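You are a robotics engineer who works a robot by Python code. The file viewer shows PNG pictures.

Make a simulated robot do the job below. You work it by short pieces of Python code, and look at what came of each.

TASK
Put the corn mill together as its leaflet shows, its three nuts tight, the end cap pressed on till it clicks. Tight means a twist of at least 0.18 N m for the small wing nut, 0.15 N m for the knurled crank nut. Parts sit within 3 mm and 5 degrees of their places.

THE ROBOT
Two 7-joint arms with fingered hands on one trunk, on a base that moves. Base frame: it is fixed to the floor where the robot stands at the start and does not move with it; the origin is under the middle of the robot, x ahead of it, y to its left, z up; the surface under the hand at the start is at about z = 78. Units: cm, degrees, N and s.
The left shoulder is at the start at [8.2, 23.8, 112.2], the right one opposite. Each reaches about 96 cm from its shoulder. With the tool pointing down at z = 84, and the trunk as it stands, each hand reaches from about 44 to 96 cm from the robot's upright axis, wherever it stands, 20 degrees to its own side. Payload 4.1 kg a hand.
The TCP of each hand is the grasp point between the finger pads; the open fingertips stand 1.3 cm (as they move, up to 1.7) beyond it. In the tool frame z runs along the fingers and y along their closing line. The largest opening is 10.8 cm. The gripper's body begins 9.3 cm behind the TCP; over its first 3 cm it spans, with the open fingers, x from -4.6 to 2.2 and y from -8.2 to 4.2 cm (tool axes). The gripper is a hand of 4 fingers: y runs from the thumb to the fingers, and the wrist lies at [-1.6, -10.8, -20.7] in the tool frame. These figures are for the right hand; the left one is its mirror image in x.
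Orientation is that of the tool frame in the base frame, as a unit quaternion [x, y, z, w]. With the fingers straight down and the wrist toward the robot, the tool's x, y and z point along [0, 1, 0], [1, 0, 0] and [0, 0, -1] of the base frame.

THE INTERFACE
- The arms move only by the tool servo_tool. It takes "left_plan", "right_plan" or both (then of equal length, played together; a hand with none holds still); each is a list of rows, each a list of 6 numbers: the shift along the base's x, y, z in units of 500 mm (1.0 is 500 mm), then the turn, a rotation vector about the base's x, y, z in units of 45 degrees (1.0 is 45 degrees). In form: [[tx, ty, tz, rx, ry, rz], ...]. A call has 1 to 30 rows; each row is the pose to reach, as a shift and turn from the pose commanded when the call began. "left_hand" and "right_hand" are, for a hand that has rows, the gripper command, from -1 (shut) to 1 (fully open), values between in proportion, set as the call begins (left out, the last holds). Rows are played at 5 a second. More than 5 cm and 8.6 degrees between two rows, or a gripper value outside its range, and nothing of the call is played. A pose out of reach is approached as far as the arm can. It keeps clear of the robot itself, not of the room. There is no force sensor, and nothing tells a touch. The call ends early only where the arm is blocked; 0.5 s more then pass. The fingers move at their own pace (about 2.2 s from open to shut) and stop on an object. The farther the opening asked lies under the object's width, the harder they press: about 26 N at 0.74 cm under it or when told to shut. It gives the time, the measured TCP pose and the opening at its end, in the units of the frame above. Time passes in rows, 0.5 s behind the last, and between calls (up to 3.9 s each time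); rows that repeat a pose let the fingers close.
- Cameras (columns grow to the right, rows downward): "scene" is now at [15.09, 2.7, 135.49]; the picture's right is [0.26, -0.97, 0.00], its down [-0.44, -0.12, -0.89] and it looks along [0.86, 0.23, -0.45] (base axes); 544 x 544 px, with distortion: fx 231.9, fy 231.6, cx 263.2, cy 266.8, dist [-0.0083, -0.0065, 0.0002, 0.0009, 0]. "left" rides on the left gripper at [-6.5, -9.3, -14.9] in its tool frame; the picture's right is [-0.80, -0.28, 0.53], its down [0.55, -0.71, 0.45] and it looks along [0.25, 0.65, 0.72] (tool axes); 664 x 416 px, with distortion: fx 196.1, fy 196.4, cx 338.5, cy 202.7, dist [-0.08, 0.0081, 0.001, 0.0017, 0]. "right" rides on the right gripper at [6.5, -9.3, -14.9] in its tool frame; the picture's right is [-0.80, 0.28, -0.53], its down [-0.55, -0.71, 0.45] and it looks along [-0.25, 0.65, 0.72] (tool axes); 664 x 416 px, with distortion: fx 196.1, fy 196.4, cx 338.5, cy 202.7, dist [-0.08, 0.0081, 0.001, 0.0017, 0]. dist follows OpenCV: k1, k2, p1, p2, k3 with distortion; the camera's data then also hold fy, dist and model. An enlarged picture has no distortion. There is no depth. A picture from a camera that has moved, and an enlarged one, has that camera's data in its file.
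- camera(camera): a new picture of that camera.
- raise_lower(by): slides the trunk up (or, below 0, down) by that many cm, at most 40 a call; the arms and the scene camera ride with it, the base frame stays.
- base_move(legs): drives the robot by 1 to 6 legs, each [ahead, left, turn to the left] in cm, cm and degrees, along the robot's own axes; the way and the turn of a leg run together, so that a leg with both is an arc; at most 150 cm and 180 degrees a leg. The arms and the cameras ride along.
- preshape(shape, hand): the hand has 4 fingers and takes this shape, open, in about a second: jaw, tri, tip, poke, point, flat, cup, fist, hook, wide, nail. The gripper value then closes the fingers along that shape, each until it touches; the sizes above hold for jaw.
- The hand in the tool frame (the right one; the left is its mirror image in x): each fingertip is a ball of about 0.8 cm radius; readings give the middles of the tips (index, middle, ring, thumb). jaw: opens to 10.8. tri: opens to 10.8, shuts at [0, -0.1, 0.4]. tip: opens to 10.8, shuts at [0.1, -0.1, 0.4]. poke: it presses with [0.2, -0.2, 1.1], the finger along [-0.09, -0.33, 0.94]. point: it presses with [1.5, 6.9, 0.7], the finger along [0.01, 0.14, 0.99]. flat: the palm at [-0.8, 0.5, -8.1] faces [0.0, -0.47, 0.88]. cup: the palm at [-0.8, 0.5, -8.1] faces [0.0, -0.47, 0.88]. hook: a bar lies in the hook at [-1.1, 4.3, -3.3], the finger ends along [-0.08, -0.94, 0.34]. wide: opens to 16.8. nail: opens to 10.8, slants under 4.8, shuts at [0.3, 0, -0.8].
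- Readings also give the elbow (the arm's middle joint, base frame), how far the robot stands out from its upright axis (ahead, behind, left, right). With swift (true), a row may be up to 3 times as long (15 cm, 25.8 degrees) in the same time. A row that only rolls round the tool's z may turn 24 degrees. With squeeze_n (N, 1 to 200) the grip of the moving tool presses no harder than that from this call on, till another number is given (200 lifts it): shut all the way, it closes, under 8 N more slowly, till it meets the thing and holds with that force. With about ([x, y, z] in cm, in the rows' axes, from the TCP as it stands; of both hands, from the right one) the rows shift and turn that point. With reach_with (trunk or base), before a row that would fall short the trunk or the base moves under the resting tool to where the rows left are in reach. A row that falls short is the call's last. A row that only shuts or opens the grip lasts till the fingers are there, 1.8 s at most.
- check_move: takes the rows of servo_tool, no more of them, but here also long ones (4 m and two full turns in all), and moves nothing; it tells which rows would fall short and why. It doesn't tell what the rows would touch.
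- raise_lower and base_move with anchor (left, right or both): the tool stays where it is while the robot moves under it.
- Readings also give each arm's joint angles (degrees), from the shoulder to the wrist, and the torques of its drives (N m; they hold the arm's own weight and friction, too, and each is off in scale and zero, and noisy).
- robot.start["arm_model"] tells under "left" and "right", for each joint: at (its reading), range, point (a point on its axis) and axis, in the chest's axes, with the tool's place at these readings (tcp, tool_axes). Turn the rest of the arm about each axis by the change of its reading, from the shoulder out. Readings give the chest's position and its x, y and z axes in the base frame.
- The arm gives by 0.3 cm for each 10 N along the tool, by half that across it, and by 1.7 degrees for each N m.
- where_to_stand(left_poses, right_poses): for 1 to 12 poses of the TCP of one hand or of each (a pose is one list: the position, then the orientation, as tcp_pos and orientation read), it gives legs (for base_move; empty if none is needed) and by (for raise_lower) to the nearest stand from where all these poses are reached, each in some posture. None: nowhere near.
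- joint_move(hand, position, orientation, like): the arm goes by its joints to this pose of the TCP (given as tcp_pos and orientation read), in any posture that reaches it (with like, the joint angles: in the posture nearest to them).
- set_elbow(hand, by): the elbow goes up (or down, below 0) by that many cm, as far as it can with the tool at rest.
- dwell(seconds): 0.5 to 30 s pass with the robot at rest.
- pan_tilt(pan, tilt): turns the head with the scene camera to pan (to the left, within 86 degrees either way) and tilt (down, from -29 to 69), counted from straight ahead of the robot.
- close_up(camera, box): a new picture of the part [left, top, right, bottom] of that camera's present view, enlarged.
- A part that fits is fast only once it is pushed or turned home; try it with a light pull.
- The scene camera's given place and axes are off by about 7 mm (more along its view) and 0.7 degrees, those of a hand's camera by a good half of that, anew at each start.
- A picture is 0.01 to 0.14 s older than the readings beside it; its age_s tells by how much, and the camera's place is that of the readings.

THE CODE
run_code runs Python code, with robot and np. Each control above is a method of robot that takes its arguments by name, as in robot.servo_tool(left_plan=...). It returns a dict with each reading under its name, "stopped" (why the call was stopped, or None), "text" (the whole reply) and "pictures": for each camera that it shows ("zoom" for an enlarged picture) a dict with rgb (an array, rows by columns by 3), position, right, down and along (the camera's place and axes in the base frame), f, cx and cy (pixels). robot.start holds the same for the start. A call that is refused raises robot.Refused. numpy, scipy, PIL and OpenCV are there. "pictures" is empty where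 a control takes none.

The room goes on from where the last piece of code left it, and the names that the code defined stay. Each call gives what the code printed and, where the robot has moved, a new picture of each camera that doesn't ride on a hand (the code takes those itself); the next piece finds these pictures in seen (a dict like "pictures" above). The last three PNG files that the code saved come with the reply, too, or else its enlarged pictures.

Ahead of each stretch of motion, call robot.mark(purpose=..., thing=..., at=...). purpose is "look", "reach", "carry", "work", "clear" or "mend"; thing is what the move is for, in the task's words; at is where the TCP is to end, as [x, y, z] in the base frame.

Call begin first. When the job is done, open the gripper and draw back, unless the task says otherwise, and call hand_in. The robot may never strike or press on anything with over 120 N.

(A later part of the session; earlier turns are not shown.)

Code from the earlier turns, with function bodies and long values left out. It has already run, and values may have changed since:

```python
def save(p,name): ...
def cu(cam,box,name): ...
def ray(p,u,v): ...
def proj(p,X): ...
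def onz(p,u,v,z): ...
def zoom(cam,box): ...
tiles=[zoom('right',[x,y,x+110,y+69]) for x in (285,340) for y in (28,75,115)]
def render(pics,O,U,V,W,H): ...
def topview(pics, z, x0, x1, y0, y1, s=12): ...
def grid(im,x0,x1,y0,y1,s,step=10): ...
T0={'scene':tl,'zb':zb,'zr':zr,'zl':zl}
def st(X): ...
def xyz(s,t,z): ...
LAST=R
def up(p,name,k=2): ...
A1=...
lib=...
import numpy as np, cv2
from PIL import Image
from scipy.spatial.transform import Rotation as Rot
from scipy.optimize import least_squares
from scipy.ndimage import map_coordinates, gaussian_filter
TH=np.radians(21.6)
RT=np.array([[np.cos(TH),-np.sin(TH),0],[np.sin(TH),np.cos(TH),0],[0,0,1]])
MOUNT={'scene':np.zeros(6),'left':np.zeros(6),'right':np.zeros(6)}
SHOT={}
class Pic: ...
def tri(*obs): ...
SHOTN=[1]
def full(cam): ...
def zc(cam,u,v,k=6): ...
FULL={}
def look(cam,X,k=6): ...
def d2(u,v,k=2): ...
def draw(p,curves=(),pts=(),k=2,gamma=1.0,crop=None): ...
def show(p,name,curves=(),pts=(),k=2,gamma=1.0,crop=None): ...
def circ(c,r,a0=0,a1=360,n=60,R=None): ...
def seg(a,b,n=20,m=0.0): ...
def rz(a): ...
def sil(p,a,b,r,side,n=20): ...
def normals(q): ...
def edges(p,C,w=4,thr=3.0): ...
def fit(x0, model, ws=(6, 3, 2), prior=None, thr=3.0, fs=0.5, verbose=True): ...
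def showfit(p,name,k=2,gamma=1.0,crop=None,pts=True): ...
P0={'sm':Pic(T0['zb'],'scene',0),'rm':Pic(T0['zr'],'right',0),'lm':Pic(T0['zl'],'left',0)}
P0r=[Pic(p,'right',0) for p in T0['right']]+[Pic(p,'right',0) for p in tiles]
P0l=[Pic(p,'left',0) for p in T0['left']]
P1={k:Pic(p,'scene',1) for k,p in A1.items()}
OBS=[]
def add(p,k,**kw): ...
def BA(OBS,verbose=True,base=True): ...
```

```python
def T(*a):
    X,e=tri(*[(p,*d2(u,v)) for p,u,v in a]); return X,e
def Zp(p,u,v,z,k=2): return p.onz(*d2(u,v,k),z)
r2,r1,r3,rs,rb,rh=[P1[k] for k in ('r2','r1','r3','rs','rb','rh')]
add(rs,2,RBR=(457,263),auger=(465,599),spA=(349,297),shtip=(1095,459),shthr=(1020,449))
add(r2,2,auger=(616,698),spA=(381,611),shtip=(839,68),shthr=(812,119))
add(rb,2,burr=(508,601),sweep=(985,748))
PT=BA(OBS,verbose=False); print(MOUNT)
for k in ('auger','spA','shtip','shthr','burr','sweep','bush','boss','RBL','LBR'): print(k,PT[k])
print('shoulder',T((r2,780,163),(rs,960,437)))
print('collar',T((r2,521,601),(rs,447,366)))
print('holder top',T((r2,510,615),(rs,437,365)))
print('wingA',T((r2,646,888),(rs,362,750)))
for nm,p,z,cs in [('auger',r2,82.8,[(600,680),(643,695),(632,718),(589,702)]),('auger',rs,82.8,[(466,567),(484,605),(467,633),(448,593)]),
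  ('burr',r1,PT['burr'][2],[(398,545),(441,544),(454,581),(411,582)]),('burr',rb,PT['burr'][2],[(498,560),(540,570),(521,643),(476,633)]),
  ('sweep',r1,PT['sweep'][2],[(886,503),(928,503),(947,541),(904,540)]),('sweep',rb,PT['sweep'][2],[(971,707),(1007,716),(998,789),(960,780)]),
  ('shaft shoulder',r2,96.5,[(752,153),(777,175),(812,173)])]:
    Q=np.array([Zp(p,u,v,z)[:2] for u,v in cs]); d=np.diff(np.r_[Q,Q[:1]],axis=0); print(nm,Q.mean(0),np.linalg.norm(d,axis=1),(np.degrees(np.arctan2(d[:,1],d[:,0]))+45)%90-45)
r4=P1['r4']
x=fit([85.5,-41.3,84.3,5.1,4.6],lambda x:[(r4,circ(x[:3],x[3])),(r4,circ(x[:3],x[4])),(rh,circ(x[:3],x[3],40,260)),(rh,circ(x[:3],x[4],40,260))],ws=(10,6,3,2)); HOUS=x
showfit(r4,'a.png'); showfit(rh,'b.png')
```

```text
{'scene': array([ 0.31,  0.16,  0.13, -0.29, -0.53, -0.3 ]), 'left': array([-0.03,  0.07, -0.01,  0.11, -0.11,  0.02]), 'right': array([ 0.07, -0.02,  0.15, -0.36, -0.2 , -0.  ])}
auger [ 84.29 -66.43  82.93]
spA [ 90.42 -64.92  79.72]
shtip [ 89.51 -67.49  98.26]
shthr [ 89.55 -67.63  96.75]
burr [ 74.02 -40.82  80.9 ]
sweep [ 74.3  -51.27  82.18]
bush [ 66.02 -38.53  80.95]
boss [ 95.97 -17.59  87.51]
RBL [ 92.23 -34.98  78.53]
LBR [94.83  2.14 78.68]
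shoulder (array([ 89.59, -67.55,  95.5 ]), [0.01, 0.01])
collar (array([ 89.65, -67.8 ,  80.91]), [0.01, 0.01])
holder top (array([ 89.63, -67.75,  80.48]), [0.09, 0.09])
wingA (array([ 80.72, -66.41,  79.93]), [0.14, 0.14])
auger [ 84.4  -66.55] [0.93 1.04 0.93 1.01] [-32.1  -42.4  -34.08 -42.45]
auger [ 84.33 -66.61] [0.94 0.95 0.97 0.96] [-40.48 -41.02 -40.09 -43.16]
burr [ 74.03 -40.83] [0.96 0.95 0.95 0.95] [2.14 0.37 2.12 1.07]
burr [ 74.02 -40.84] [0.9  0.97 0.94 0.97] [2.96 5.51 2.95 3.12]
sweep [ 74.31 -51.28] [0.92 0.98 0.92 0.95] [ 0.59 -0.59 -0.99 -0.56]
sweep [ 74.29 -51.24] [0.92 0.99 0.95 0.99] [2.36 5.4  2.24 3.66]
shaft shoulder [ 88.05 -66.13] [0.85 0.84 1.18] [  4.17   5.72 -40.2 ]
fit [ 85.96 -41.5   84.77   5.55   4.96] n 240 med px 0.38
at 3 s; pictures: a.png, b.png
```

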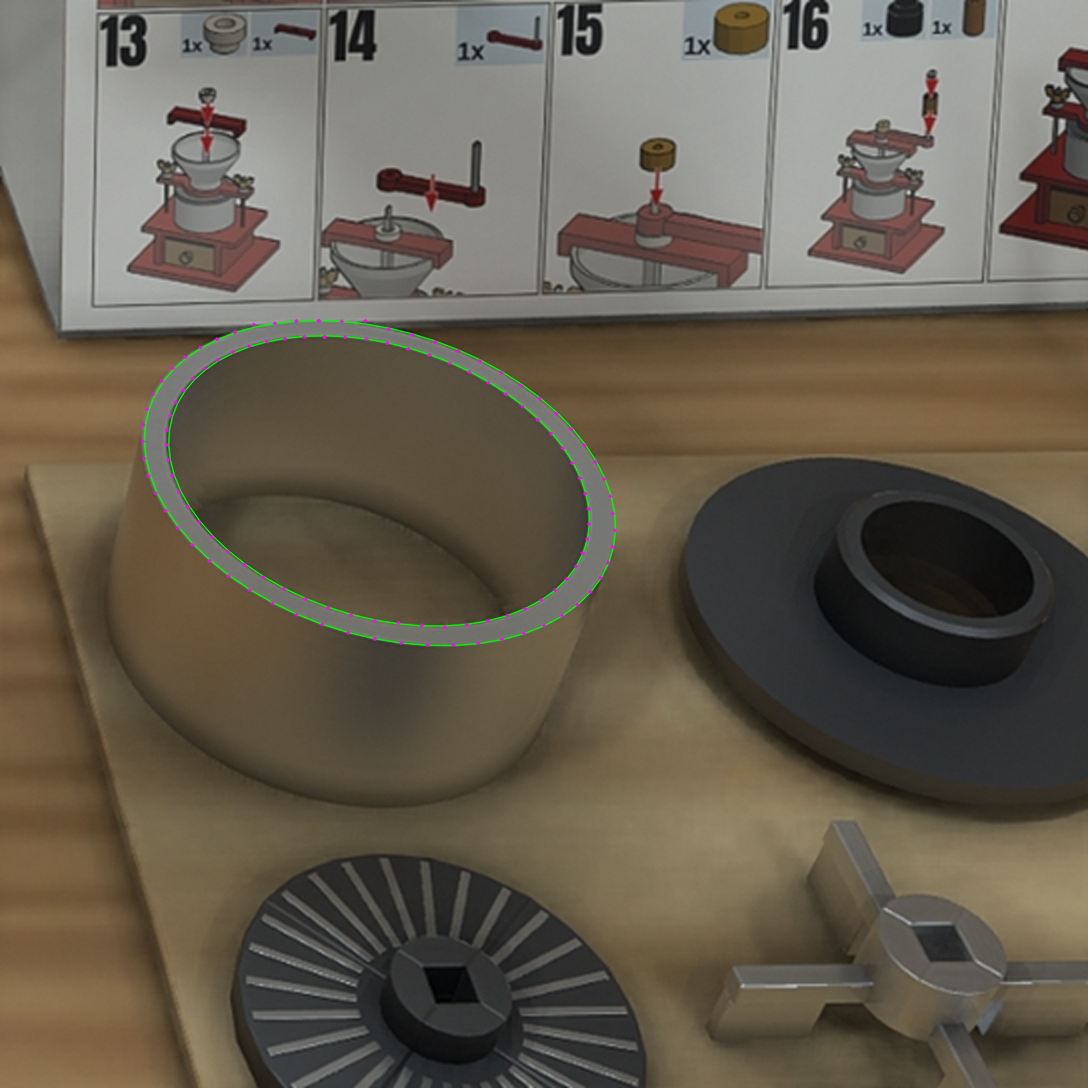

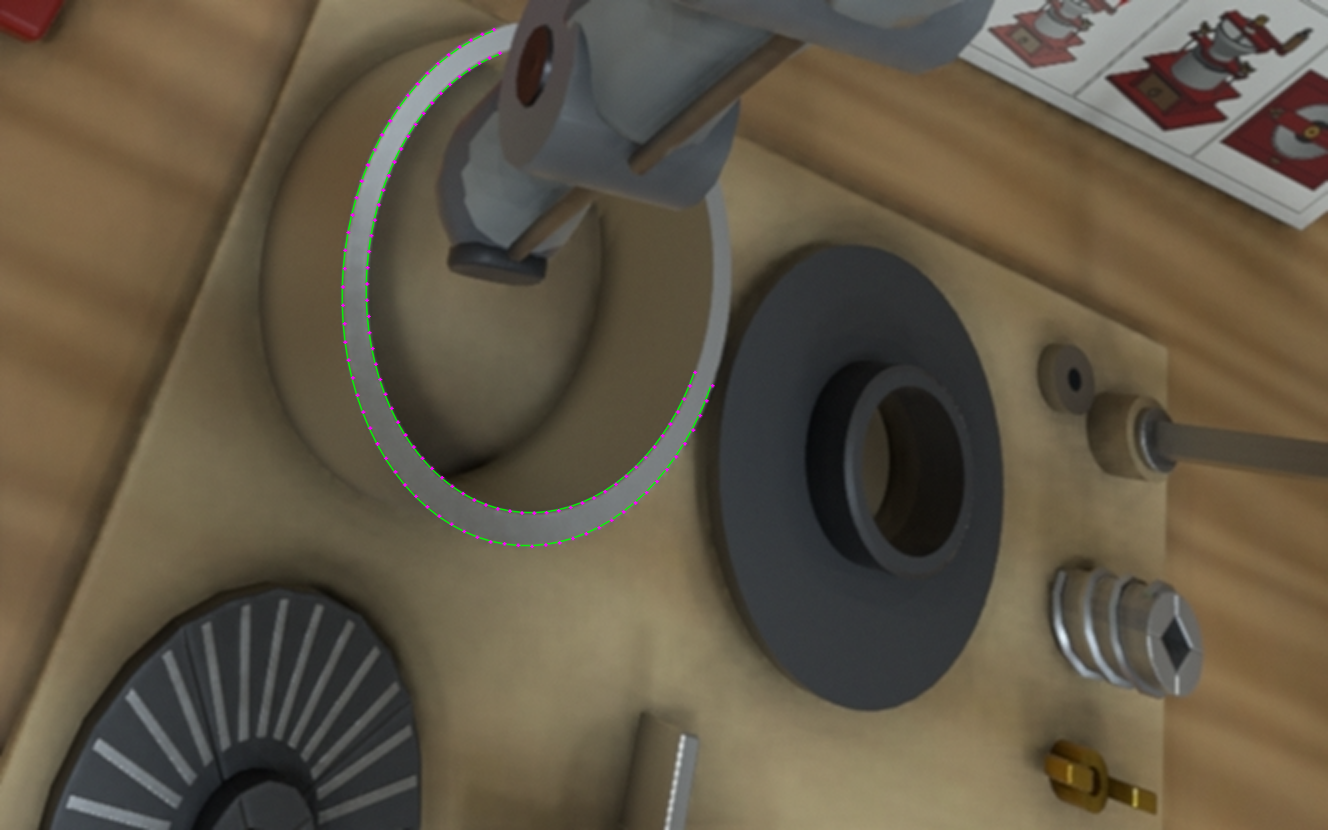

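```python
def best(ps,X):
    sc=[]
    for p in ps:
        q=p.proj(X); H,W=p.rgb.shape[:2]; o,R=p.pose()
        sc.append(min(q[0],W-q[0],q[1],H-q[1]) if (np.asarray(X)-o)@R[:,2]>0 else -1e9)
    return ps[int(np.argmax(sc))]
def crop_at(p,X,half,k):
    q=(p.proj(X)+.5)*k; H,W=np.array(p.rgb.shape[:2])*k
    u=int(min(max(q[0]-half,0),max(W-2*half,0))); v=int(min(max(q[1]-half,0),max(H-2*half,0))); return [u,v,u+2*half,v+2*half]
def panel(items,name,cols=3):
    ims=items; h=max(i.shape[0] for i in ims); w=max(i.shape[1] for i in ims); rows=(len(ims)+cols-1)//cols
    out=np.zeros((rows*h,min(cols,len(ims))*w,3),np.uint8)
    for i,im in enumerate(ims): out[i//cols*h:i//cols*h+im.shape[0],i%cols*w:i%cols*w+im.shape[1]]=im
    Image.fromarray(out).save(name)
def fitview(p,X,half=220,k=4,gamma=0.8,pts=False):
    P=[E for q,E in fit.obs if q is p]
    return draw(p,[C for q,C in fit.model if q is p],np.concatenate(P) if (P and pts) else (),k,gamma,crop_at(p,X,half,k))
def view(p,X,curves=(),half=220,k=4,gamma=0.8): return draw(p,curves,(),k,gamma,crop_at(p,X,half,k))
B=PT['boss']; sm=P1['mill']; rm6=look('right',B); lm6=look('left',B)
x=fit([*B,1.42,0.9],lambda x:[(p,circ(x[:3],r)) for p in (sm,rm6,lm6) for r in x[3:5]],ws=(3,2)); BOSS=x
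ims=[fitview(p,B) for p in (sm,rm6,lm6)]
Bu=PT['bush']; sb=look('scene',Bu); lb=P0l[0]
x=fit([*Bu,1.42,0.6],lambda x:[(p,circ(x[:3],r)) for p in (sb,lb) for r in x[3:5]],ws=(4,2)); BUSH=x
rb0=best(P0r,Bu)
ims+=[fitview(p,Bu) for p in (sb,lb,rb0)]
panel(ims,'a.png')
print('topburr',T((r1,921,141),(rh,917,470)))
x=fit([85.6,-55.5,81.6,2.0,2.4,79.9,5.5],lambda x:[(p,c) for p in (r2,rh) for c in (circ(x[:3],x[3]),circ([x[0],x[1],x[5]],x[6],-150,40))],ws=(12,8,4,2),prior=lambda x:[x[4]-2.4]); TOPB=x
showfit(r2,'b.png'); showfit(rh,'c.png')
```

```text
fit [ 96.04 -17.62  87.43   1.51   0.95] n 336 med px 0.48
fit [ 66.   -38.57  80.81   1.39   0.64] n 216 med px 0.14
topburr (array([ 85.61, -56.26,  82.21]), [0.07, 0.07])
fit [ 85.58 -56.1   81.96   2.32   2.4   80.28   5.57] n 206 med px 0.26
at 3 s; pictures: a.png, b.png, c.png
```

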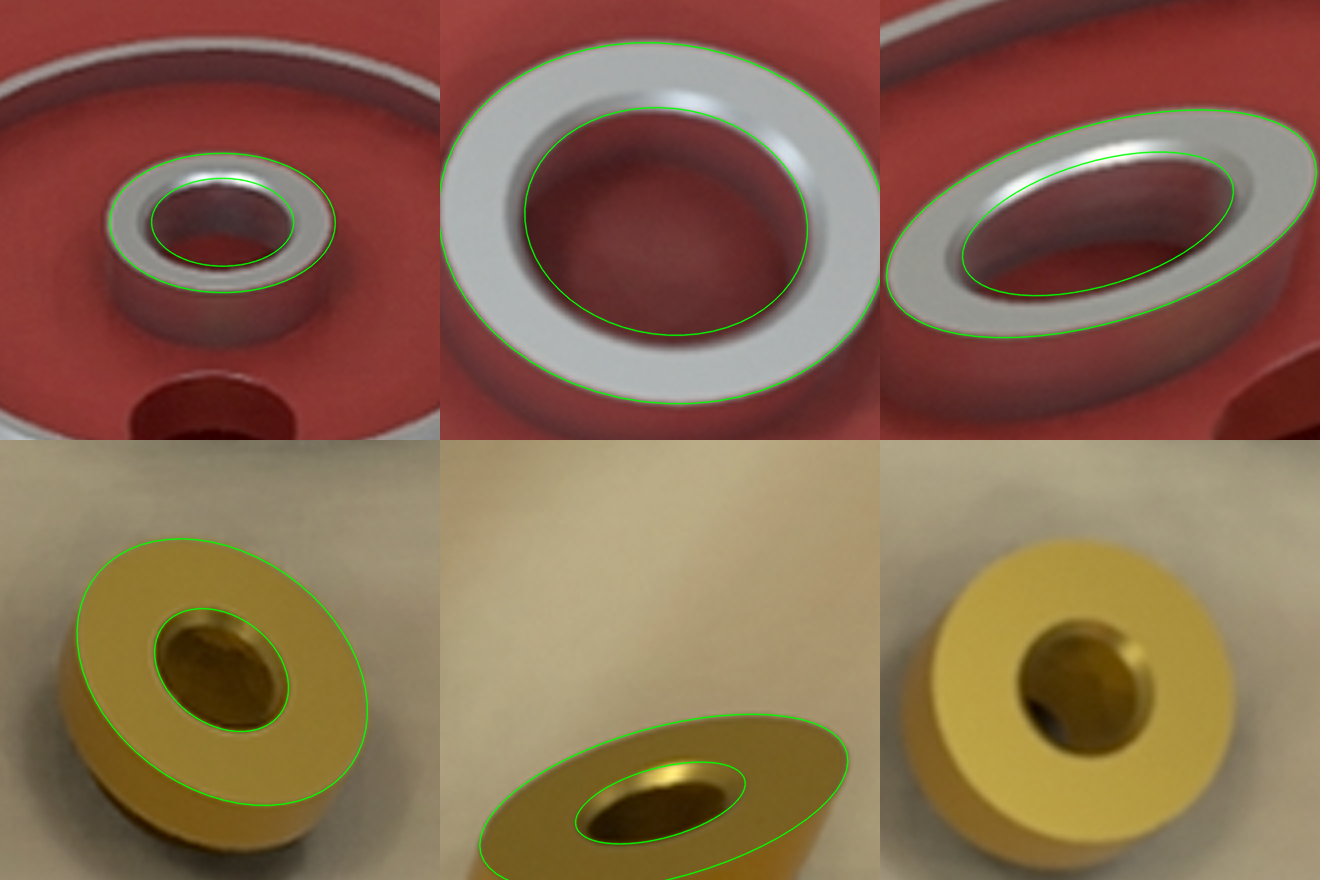

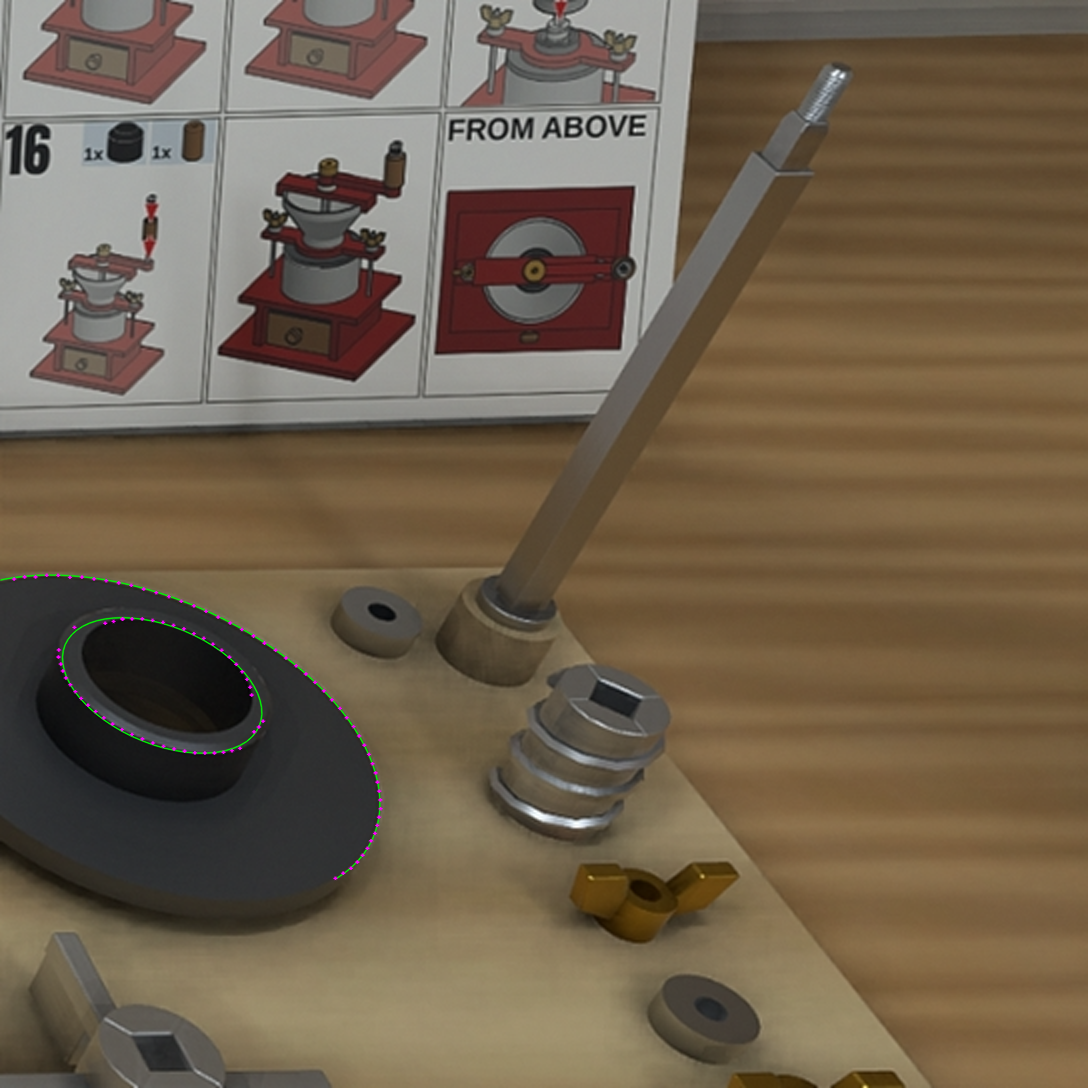

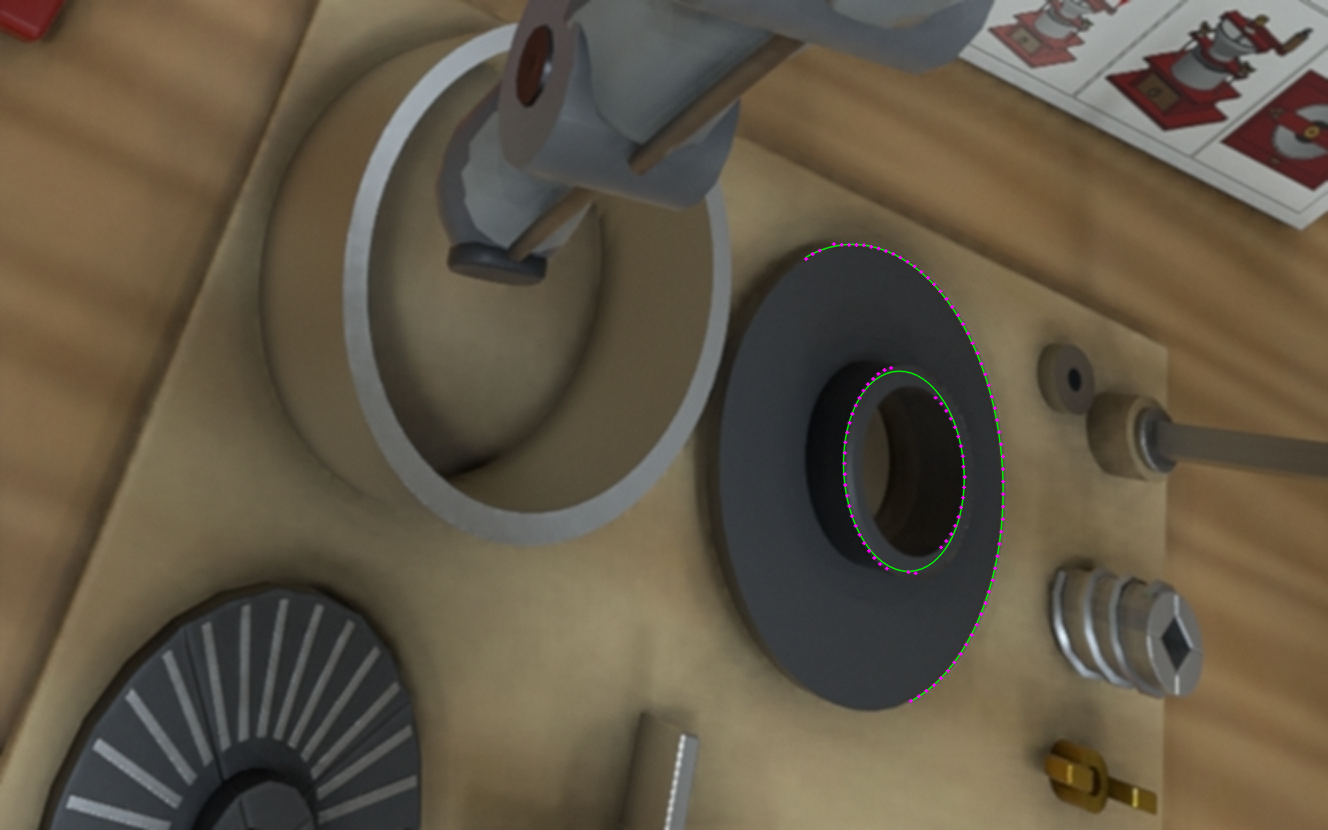

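```python
l1=P1['l1']; ll=P1['ll']; ld=look('left',[80,28.5,82],5); 
show(ld,'a.png',gamma=0.8)
print('dr BR',T((l1,828,237),(ll,357,248)),'BL',T((l1,417,250),(ll,231,328)),'FR',T((l1,607,626),(ll,463,428)))
# slot
rm=P1['rm']; lm=P1['lm']
print('legL front outer bottom',T((sm,284,824),(lm,540,726)))
print('legL inner',T((sm,329,823),(rm,524,501)),'legR',T((sm,740,834),(lm,829,558)),T((sm,783,835),(rm,828,657)))
print('base FL',T((sm,115,893),(rm,314,484),(lm,488,808)),'FR',T((sm,949,908),(rm,877,765),(lm,1040,502)))
print('top under FL',T((sm,160,652),(lm,501,672)))
show(look('left',[95,-17.6,82],4.5),'b.png',gamma=0.5)
lf=P1['leaf']; show(lf,'c.png',k=4,crop=[880,1160,1880,1780])
```

```text
dr BR (array([84.85, 22.55, 84.31]), [0.01, 0.01]) BL (array([84.54, 32.92, 84.07]), [0.0, 0.0]) FR (array([73.39, 22.11, 83.98]), [0.03, 0.03])
legL front outer bottom (array([ 89.09, -10.82,  79.46]), [0.04, 0.04])
legL inner (array([ 89.23, -11.9 ,  79.36]), [0.09, 0.09]) legR (array([ 88.86, -22.95,  79.49]), [0.07, 0.07]) (array([ 89.26, -24.17,  78.94]), [0.05, 0.05])
base FL (array([86.91, -6.58, 79.09]), [0.04, 0.08, 0.09]) FR (array([ 86.46, -28.18,  79.18]), [0.05, 0.04, 0.04])
top under FL (array([89.07, -8.04, 85.68]), [0.04, 0.04])
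at 3 s; pictures: a.png, b.png, c.png
```

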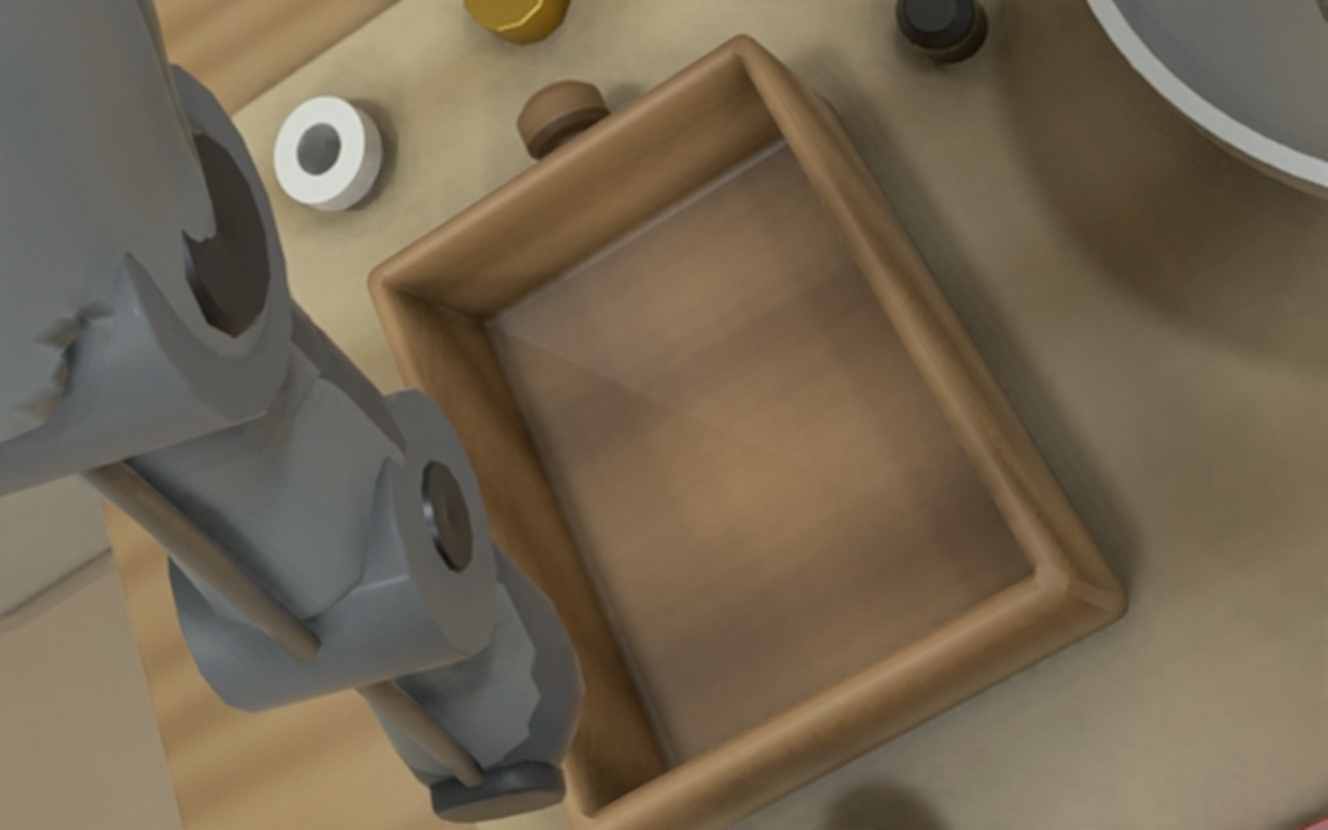

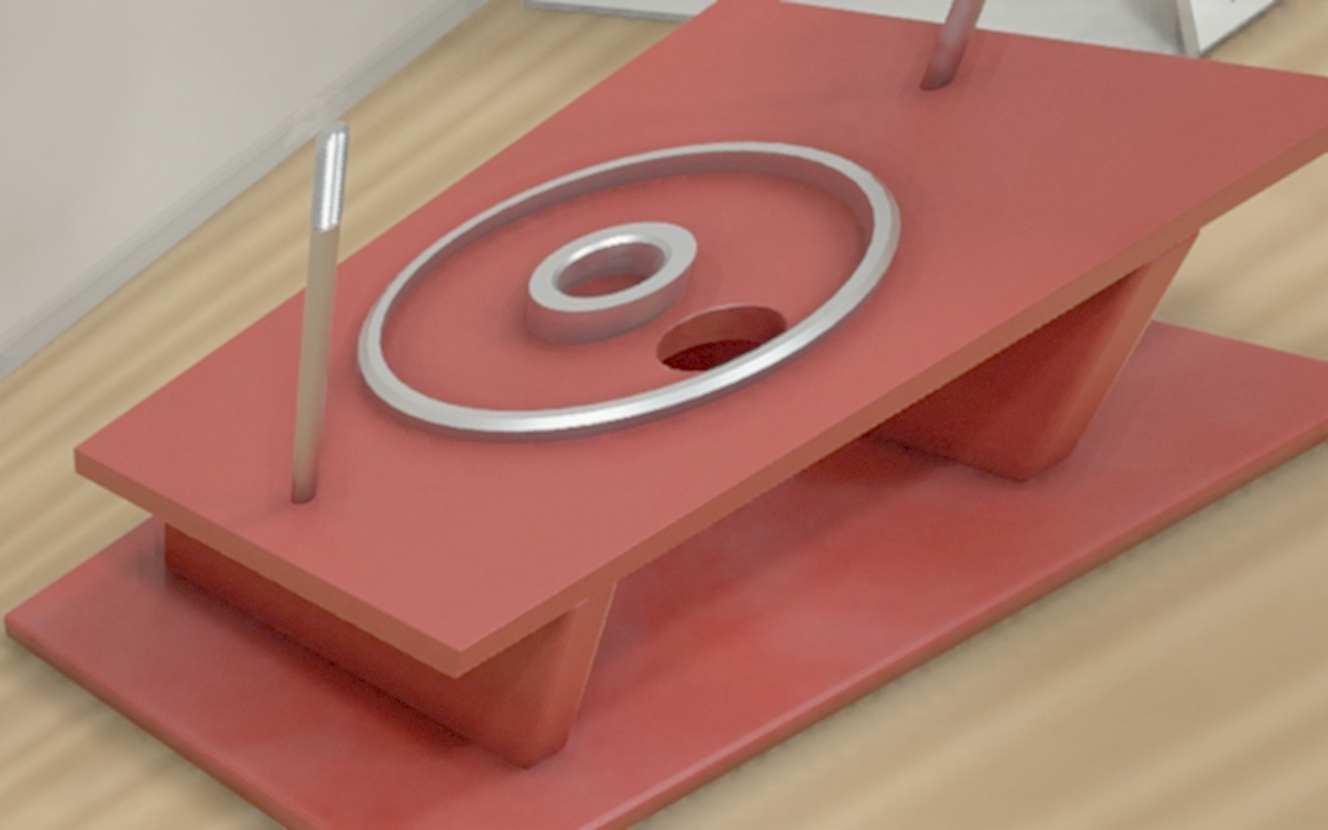

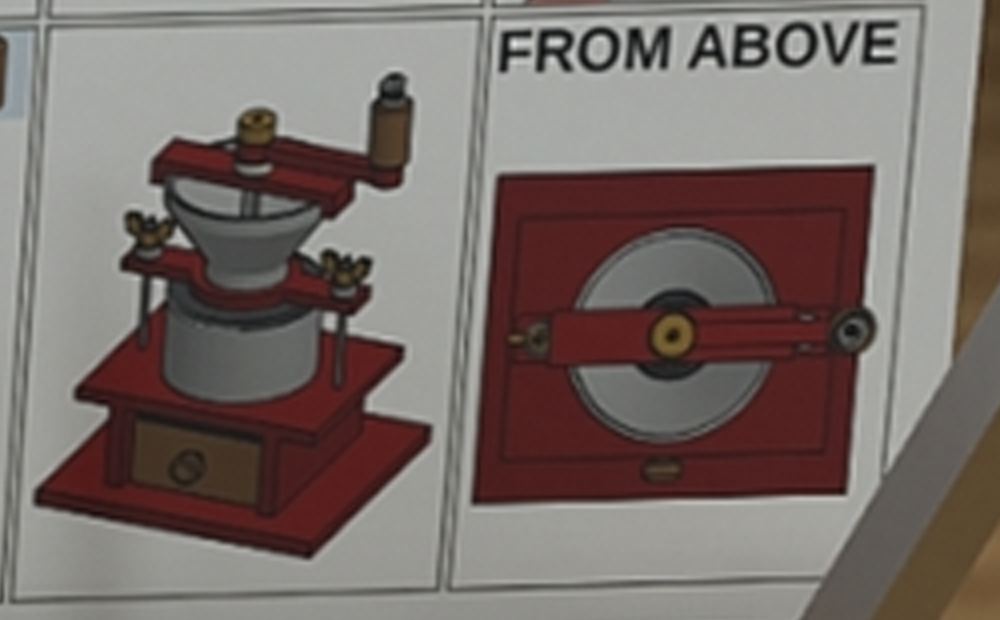

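```python
def box(x):
    c=np.array([x[0],x[1],0]);R=rz(x[2]); L,W,zt,zb=x[3:7]
    f=lambda a,b,z: c+R@np.array([a*L/2,b*W/2,0])+[0,0,z]
    return f
def mdr(x):
    f=box([*x[:6],78.6]); zt=x[5]; zb=78.62
    return [(l1,seg(f(1,1,zt),f(1,.2,zt),m=.1)),(l1,seg(f(1,-.5,zt),f(1,-1,zt),m=.1)),(l1,seg(f(-1,1,zt),f(1,1,zt),m=.05)),(l1,seg(f(-1,-1,zb),f(1,-1,zb),m=.08)),(l1,seg(f(-1,-1,zb),f(-1,.3,zb),m=.08)),
     (l1,seg(f(1,-1,zb),f(1,-1,zt),m=.15)),(l1,seg(f(-1,1,zt),f(-1,1,82.5),m=.15)),
     (ld,seg(f(1,1,zt),f(1,.3,zt),m=.1)),(ld,seg(f(1,-.3,zt),f(1,-1,zt),m=.1)),(ld,seg(f(-1,-1,zb),f(1,-1,zb),m=.08)),(ld,seg(f(-1,-1,zb),f(-1,.8,zb),m=.08)),(ld,seg(f(1,1,zt),f(.5,1,zt),m=.1))]
DR=fit([79.05,27.5,1.6,11.5,10.5,84.1],mdr,ws=(8,4,2))
showfit(l1,'a.png'); showfit(ld,'b.png')
def mplate(x):
    f=box([*x[:6],0]); z=x[5]; out=[]
    for p in (sm,rm,lm):
        out+=[(p,seg(f(1,1,z),f(1,-1,z),m=.05)),(p,seg(f(1,1,z),f(-1,1,z),m=.05)),(p,seg(f(1,-1,z),f(-1,-1,z),m=.05)),(p,seg(f(-1,1,z),f(-1,-1,z),m=.05))]
    return out
PL=fit([96.0,-17.6,-1.1,13.95,18.9,86.35],mplate,ws=(4,2))
def mill(a,b,z): return np.array([PL[0],PL[1],0])+rz(PL[2])@np.array([a,b,0])+[0,0,z]
cs=[seg(mill(-6.9,b,79.25),mill(-6.9,b,85.5)) for b in (-6.7,-5.5,5.5,6.7)]+[seg(mill(-6.9,b,79.25),mill(6,b,79.25)) for b in (-5.5,5.5)]
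show(sm,'c.png',cs,gamma=0.5)
```

```text
fit [78.98 27.46  2.46 11.93  9.99 84.1 ] n 236 med px 0.28
fit [ 96.02 -17.6   -1.02  13.92  18.96  86.44] n 235 med px 0.18
at 3 s; pictures: a.png, b.png, c.png
```

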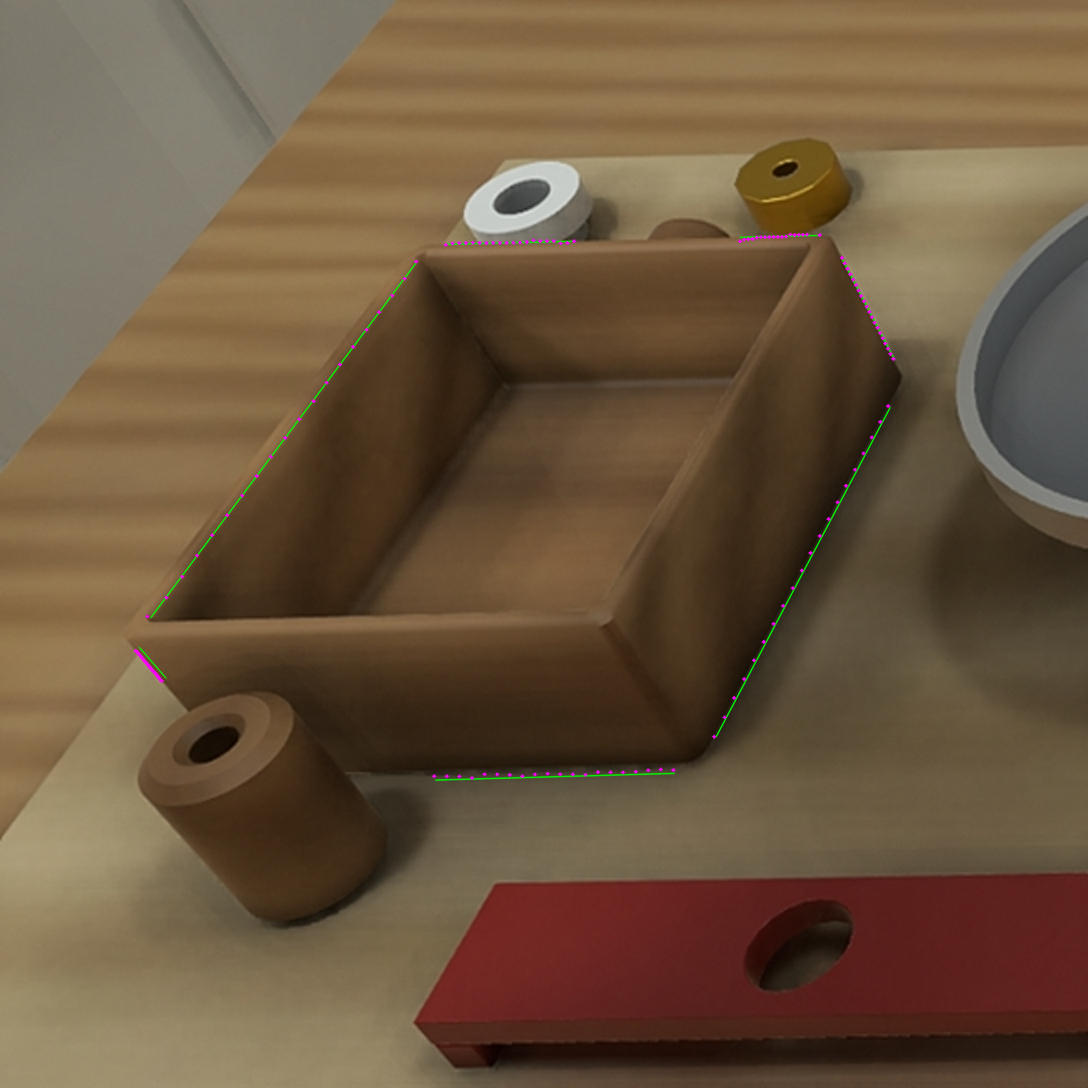

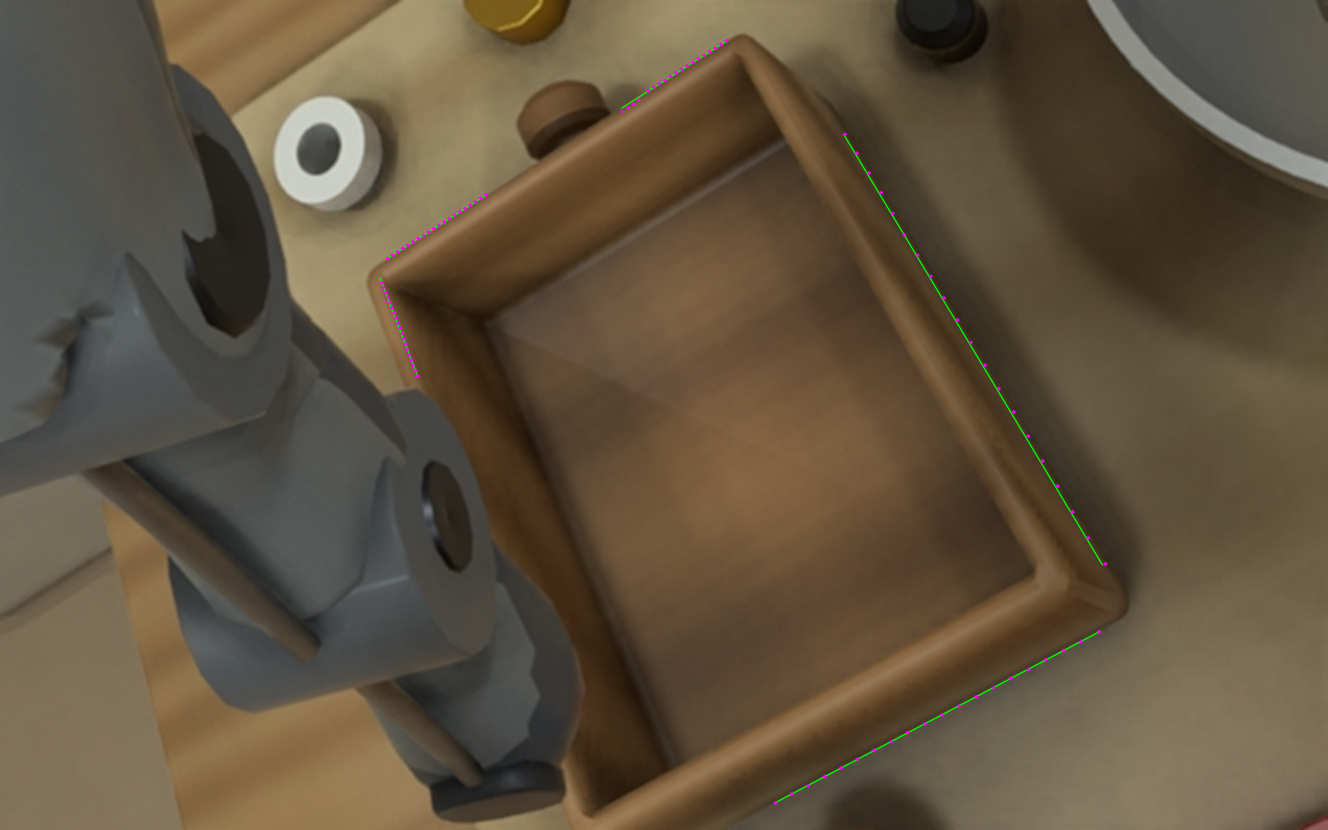

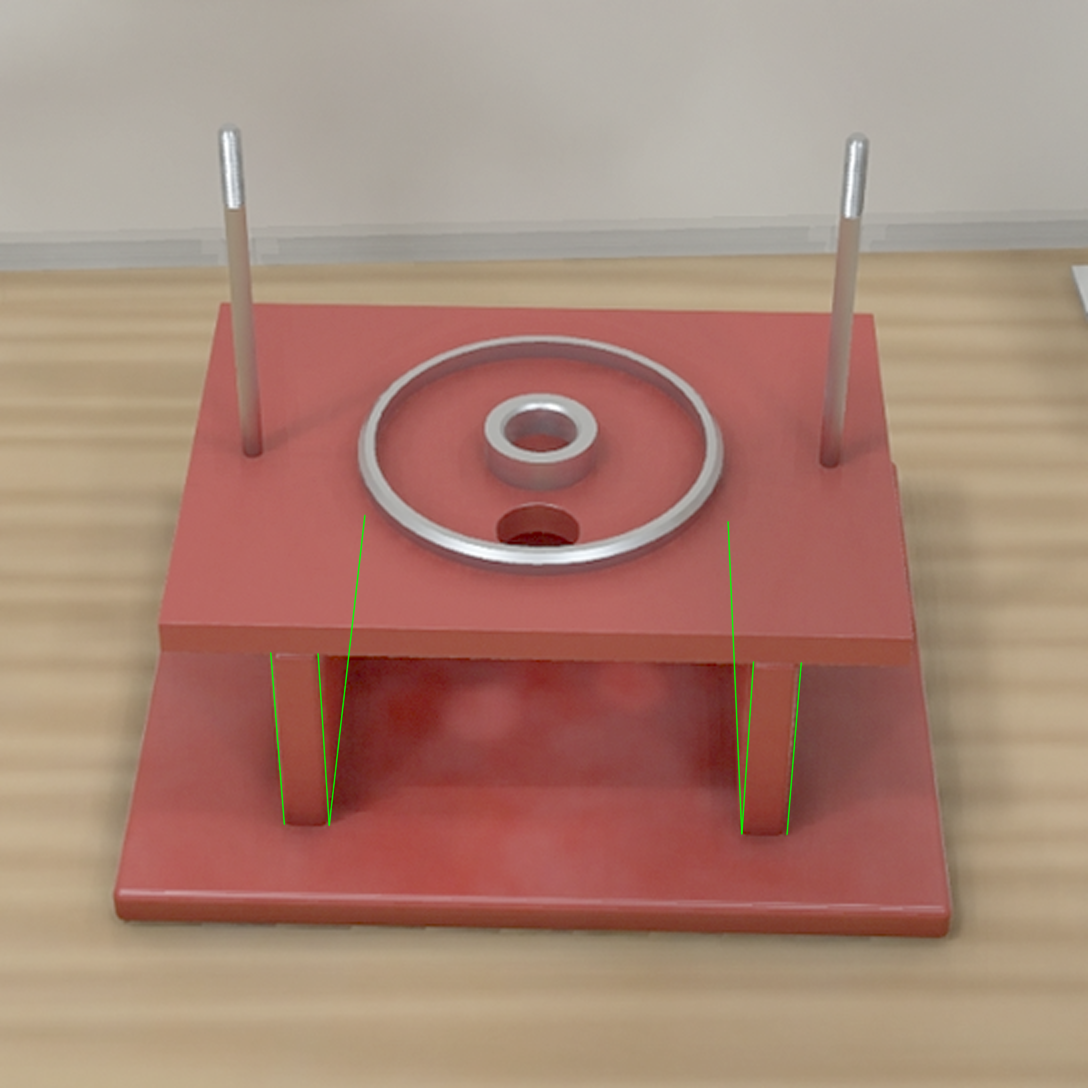

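```python
lib2=r'''
from scipy.interpolate import PchipInterpolator
R_DOWN=np.array([[0,1,0],[1,0,0],[0,0,-1.]]).T
def ori(yaw,pitch=0,roll=0):
    # yaw about z; pitch>0: the fingers point forward (along tool y); roll>0: about the closing line (tool y)
    return rz(yaw)@R_DOWN@Rot.from_euler('x',-pitch,degrees=True).as_matrix()@Rot.from_euler('y',roll,degrees=True).as_matrix()
def meas(h,r=None):
    r=r or LAST; return RT.T@np.array(r[h+'_tcp_pos']), RT.T@Rot.from_quat(r[h+'_orientation']).as_matrix()
def tips(h,r=None):
    r=r or LAST; p,R=meas(h,r); return p+np.array(r[h+'_fingertips'])@R.T
def rv(Ra,Rb): return np.degrees(Rot.from_matrix(Ra@Rb.T).as_rotvec())
def gv(w,shape='jaw'): return float(np.clip(2*w/(16.8 if shape=='wide' else 10.8)-1,-1,1))
def path(h,wps,v=20,w=38,n=None,start=None,ease=True):
    # wps: list of (p,R); smooth path, returns list of poses, one a row
    P=[start or CMD[h]]+[(np.array(p,float),R) for p,R in wps]
    dur=[max(np.linalg.norm(b[0]-a[0])/v,np.linalg.norm(rv(b[1],a[1]))/w,1e-3) for a,b in zip(P[:-1],P[1:])]
    tk=np.r_[0,np.cumsum(dur)]
    f=PchipInterpolator(tk,np.array([p for p,_ in P]))
    def pose(t):
        i=min(np.searchsorted(tk,t,side='right')-1,len(dur)-1); a=(t-tk[i])/dur[i]
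        return f(t), Rot.from_rotvec(np.radians(rv(P[i+1][1],P[i][1]))*a).as_matrix()@P[i][1]
    N=n or max(1,int(np.ceil(tk[-1]*5+ (1 if ease and tk[-1]>0.25 else 0))))
    while True:
        wt=np.ones(N)
        if ease and N>=3: wt[0]=wt[-1]=0.5
        if ease and N>=8: wt[0]=wt[-1]=0.35; wt[1]=wt[-2]=0.75
        out=[pose(min(t,tk[-1])) for t in np.cumsum(wt)/wt.sum()*tk[-1]]
        Q=[P[0]]+out
        def okk(a,b):
            r=rv(b[1],a[1]); rl=a[1].T@r; d=np.linalg.norm(b[0]-a[0])
            return d<4.9 and (np.linalg.norm(r)<8.5 or (w>43 and np.linalg.norm(rl[:2])<0.05 and abs(rl[2])<23.5))
        if all(okk(a,b) for a,b in zip(Q[:-1],Q[1:])): return out
        N+=1
def rows(h,poses,base=None):
    p0,R0=base or CMD[h]; out=[]; prev=np.zeros(3)
    for p,R in poses:
        r=rv(R,R0); n=np.linalg.norm(r)
        if n>1e-6:
            alt=r/n*(n-360)
            if np.linalg.norm(alt-prev)<np.linalg.norm(r-prev): r=alt
        prev=r
        out.append([float(a) for a in np.r_[RT@(p-p0)/50,RT@r/45]])
    return out
def status(h):
    p,R=meas(h); e=rv(R,CMD[h][1])
    print(h,'t%.1f'%LAST['clock'],'tcp',p,'err',p-CMD[h][0],'rot err',e,'w',LAST[h+'_width'],'q',LAST[h+'_joint angles'],'stopped',LAST['stopped'])
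def upd(r):
    global LAST
    LAST=r; SHOTN[0]+=1; LOG.append({k:v for k,v in r.items() if k not in('pictures',)}); LOG[-1]['shot']=SHOTN[0]; LOG[-1]['cmd']=dict(CMD)
def play(plans,grip={},verbose=True,**kw):
    N=max(len(v) for v in plans.values())
    plans={h:list(v)+[v[-1]]*(N-len(v)) for h,v in plans.items()}
    nch=(N+29)//30; sz=(N+nch-1)//nch
    for i in range(0,N,sz):
        a={h+'_plan':rows(h,v[i:i+sz]) for h,v in plans.items()}
        if i==0: a.update({h+'_hand':g for h,g in grip.items() if g is not None})
        r=robot.servo_tool(**a,**kw)
        for h,v in plans.items(): CMD[h]=v[i:i+sz][-1]
        upd(r)
        if r['stopped']:
            print('STOPPED',r['text'])
            for h in plans: status(h); CMD[h]=meas(h)
            return False
    if verbose:
        for h in plans: status(h)
    return True
def go(h,wps,g=None,v=20,w=38,n=None,hold=0,**kw):
    ps=path(h,wps,v,w,n); return play({h:ps+[ps[-1]]*hold},{h:g},**kw)
def grip(h,g,n=1,**kw): return play({h:[CMD[h]]*n},{h:g},**kw)
def mark(purpose,thing,p): robot.mark(purpose=purpose,thing=thing,at=[float(a) for a in RT@np.array(p,float)])
def check(h,wps,start=None):
    P=[start or CMD[h]]+list(wps); ps=[] if start is None else [start]
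    for a,b in zip(P[:-1],P[1:]):
        k=int(np.ceil(np.linalg.norm(rv(b[1],a[1]))/30+1e-6)) or 1
        for j in range(1,k+1): ps.append((np.array(a[0])+(np.array(b[0])-np.array(a[0]))*j/k, Rot.from_rotvec(np.radians(rv(b[1],a[1]))*j/k).as_matrix()@a[1]))
    r=robot.check_move(**{h+'_plan':rows(h,[(np.array(p,float),R) for p,R in ps])}); print(len(ps),'rows:',r['text']); return r
def shape(h,s):
    r=robot.preshape(shape=s,hand=h); upd(r); print(h,s,r[h+'_width'],r[h+'_fingertips'])
AM=robot.start['arm_model']
def fk(h,q,r=None):
    r=r or LAST; m=AM[h]; Rr=np.eye(3); t=np.zeros(3); pts=[]; axs=[]
    for i in range(7):
        a=np.array(m['axis'][i]); a=a/np.linalg.norm(a); c=np.array(m['point'][i]); pts.append(Rr@c+t); axs.append(Rr@a)
        Ri=Rot.from_rotvec(a*np.radians(q[i]-m['at'][i])).as_matrix(); t=Rr@(c-Ri@c)+t; Rr=Rr@Ri
    C=RT.T@np.array(r['chest axes']).T; o=RT.T@np.array(r['chest position'])
    return o+C@(Rr@np.array(m['tcp'])+t), C@Rr@np.array(m['tool_axes']).T, o+np.array(pts)@C.T, np.array(axs)@C.T
def jac(h,q,r=None):
    p,R,P,A=fk(h,q,r); return np.r_[np.cross(A,p-P).T/100,A.T]
'''
open('lib2.py','w').write(lib2); exec(lib2)
LOG=[]; CMD={h:meas(h) for h in ('left','right')}
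for h in CMD: print(CMD[h], fk(h,LAST[h+'_joint angles'])[:2])
print(ori(0,30,0),ori(0,0,30))
A=np.array
r=check('left',[(A([82,27.7,92]),ori(92)),(A([82,27.7,83.2]),ori(92)),(A([82,27.7,93]),ori(92)),(A([70,5,95]),ori(0)),(A([72,-17.2,90]),ori(-91)),(A([72,-17.2,84]),ori(-91)),(A([85,-17.4,84]),ori(-91))])
print({k:v for k,v in r.items() if k!='text'})
```

```text
(array([ 77.04,  22.44, 106.5 ]), array([[-0.,  1.,  0.],
       [ 1.,  0.,  0.],
       [ 0.,  0., -1.]])) (array([ 76.61,  22.26, 106.72]), array([[ 0.,  1.,  0.],
       [ 1., -0., -0.],
       [-0.,  0., -1.]]))
(array([ 89.02, -29.3 , 104.99]), array([[-0.,  1., -0.],
       [ 1.,  0., -0.],
       [-0., -0., -1.]])) (array([ 88.49, -29.38, 105.31]), array([[-0.,  1.,  0.],
       [ 1.,  0., -0.],
       [-0.,  0., -1.]]))
[[ 0.    0.87  0.5 ]
 [ 1.    0.    0.  ]
 [ 0.    0.5  -0.87]] [[ 0.    1.    0.  ]
 [ 0.87  0.    0.5 ]
 [ 0.5   0.   -0.87]]
16 rows: left hand would fall short: row 9, 10, 11, 12, 13 (row 9: joint 4, 6 at its end (1 is at the shoulder); short by 3.4 cm and 12.0 degrees; another posture of the arm reaches the last pose; with reach_with the robot looks for a place from which the rows are in reach)
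left fingertips at the last pose, as now bent (base frame): [[86.7, 8.9, 83.6], [88.5, 9.6, 83.6], [90.2, 10.1, 84.0], [83.9, 20.9, 83.8]]
{'stopped': None, 'left hand would fall short': 'row 9, 10, 11, 12, 13 (row 9: joint 4, 6 at its end (1 is at the shoulder); short by 3.4 cm and 12.0 degrees; another posture of the arm reaches the last pose; with reach_with the robot looks for a place from which the rows are in reach)', 'left fingertips at the last pose, as now bent (base frame)': [[86.7, 8.9, 83.6], [88.5, 9.6, 83.6], [90.2, 10.1, 84.0], [83.9, 20.9, 83.8]], 'pictures': {}}
at 3 s; pictures: scene
```

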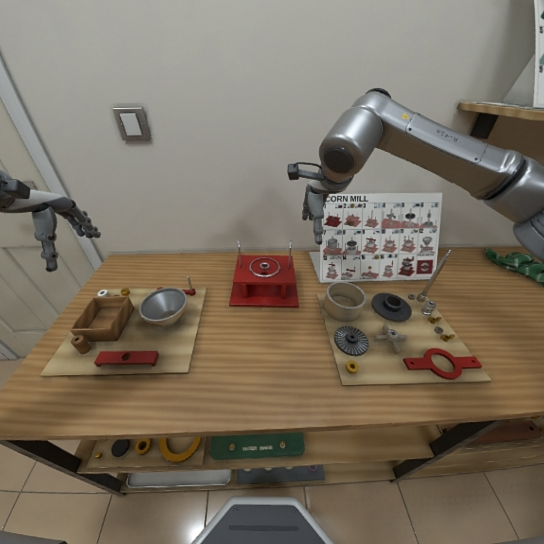

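```python
l2=P1['l2']; lh=look('left',[82,10.5,85],3.5)
c,_=T((l2,522,410),(ll,597,195)); print(c)
HOP=fit([*c,6.1,5.7],lambda x:[(p,circ(x[:3],r)) for p in (l2,lh) for r in x[3:5]],ws=(12,6,3,2))
showfit(l2,'a.png'); 
r=check('left',[(A([82,27.7,92]),ori(92)),(A([82,27.7,83.2]),ori(92)),(A([82,27.7,94]),ori(92)),(A([82,8,95]),ori(0)),(A([76,-10,92]),ori(-70)),(A([75,-17.2,88]),ori(-91)),(A([75,-17.2,84]),ori(-91)),(A([85,-17.4,84]),ori(-91))])
```

```text
[79.77  9.85 86.66]
fit [80.38 10.12 86.37  5.96  5.96] n 196 med px 0.48
16 rows: every row is in reach
left fingertips at the last pose, as now bent (base frame): [[86.7, 8.9, 83.6], [88.5, 9.6, 83.6], [90.2, 10.1, 84.0], [83.9, 20.9, 83.8]]
at 3 s; pictures: scene, a.png
```

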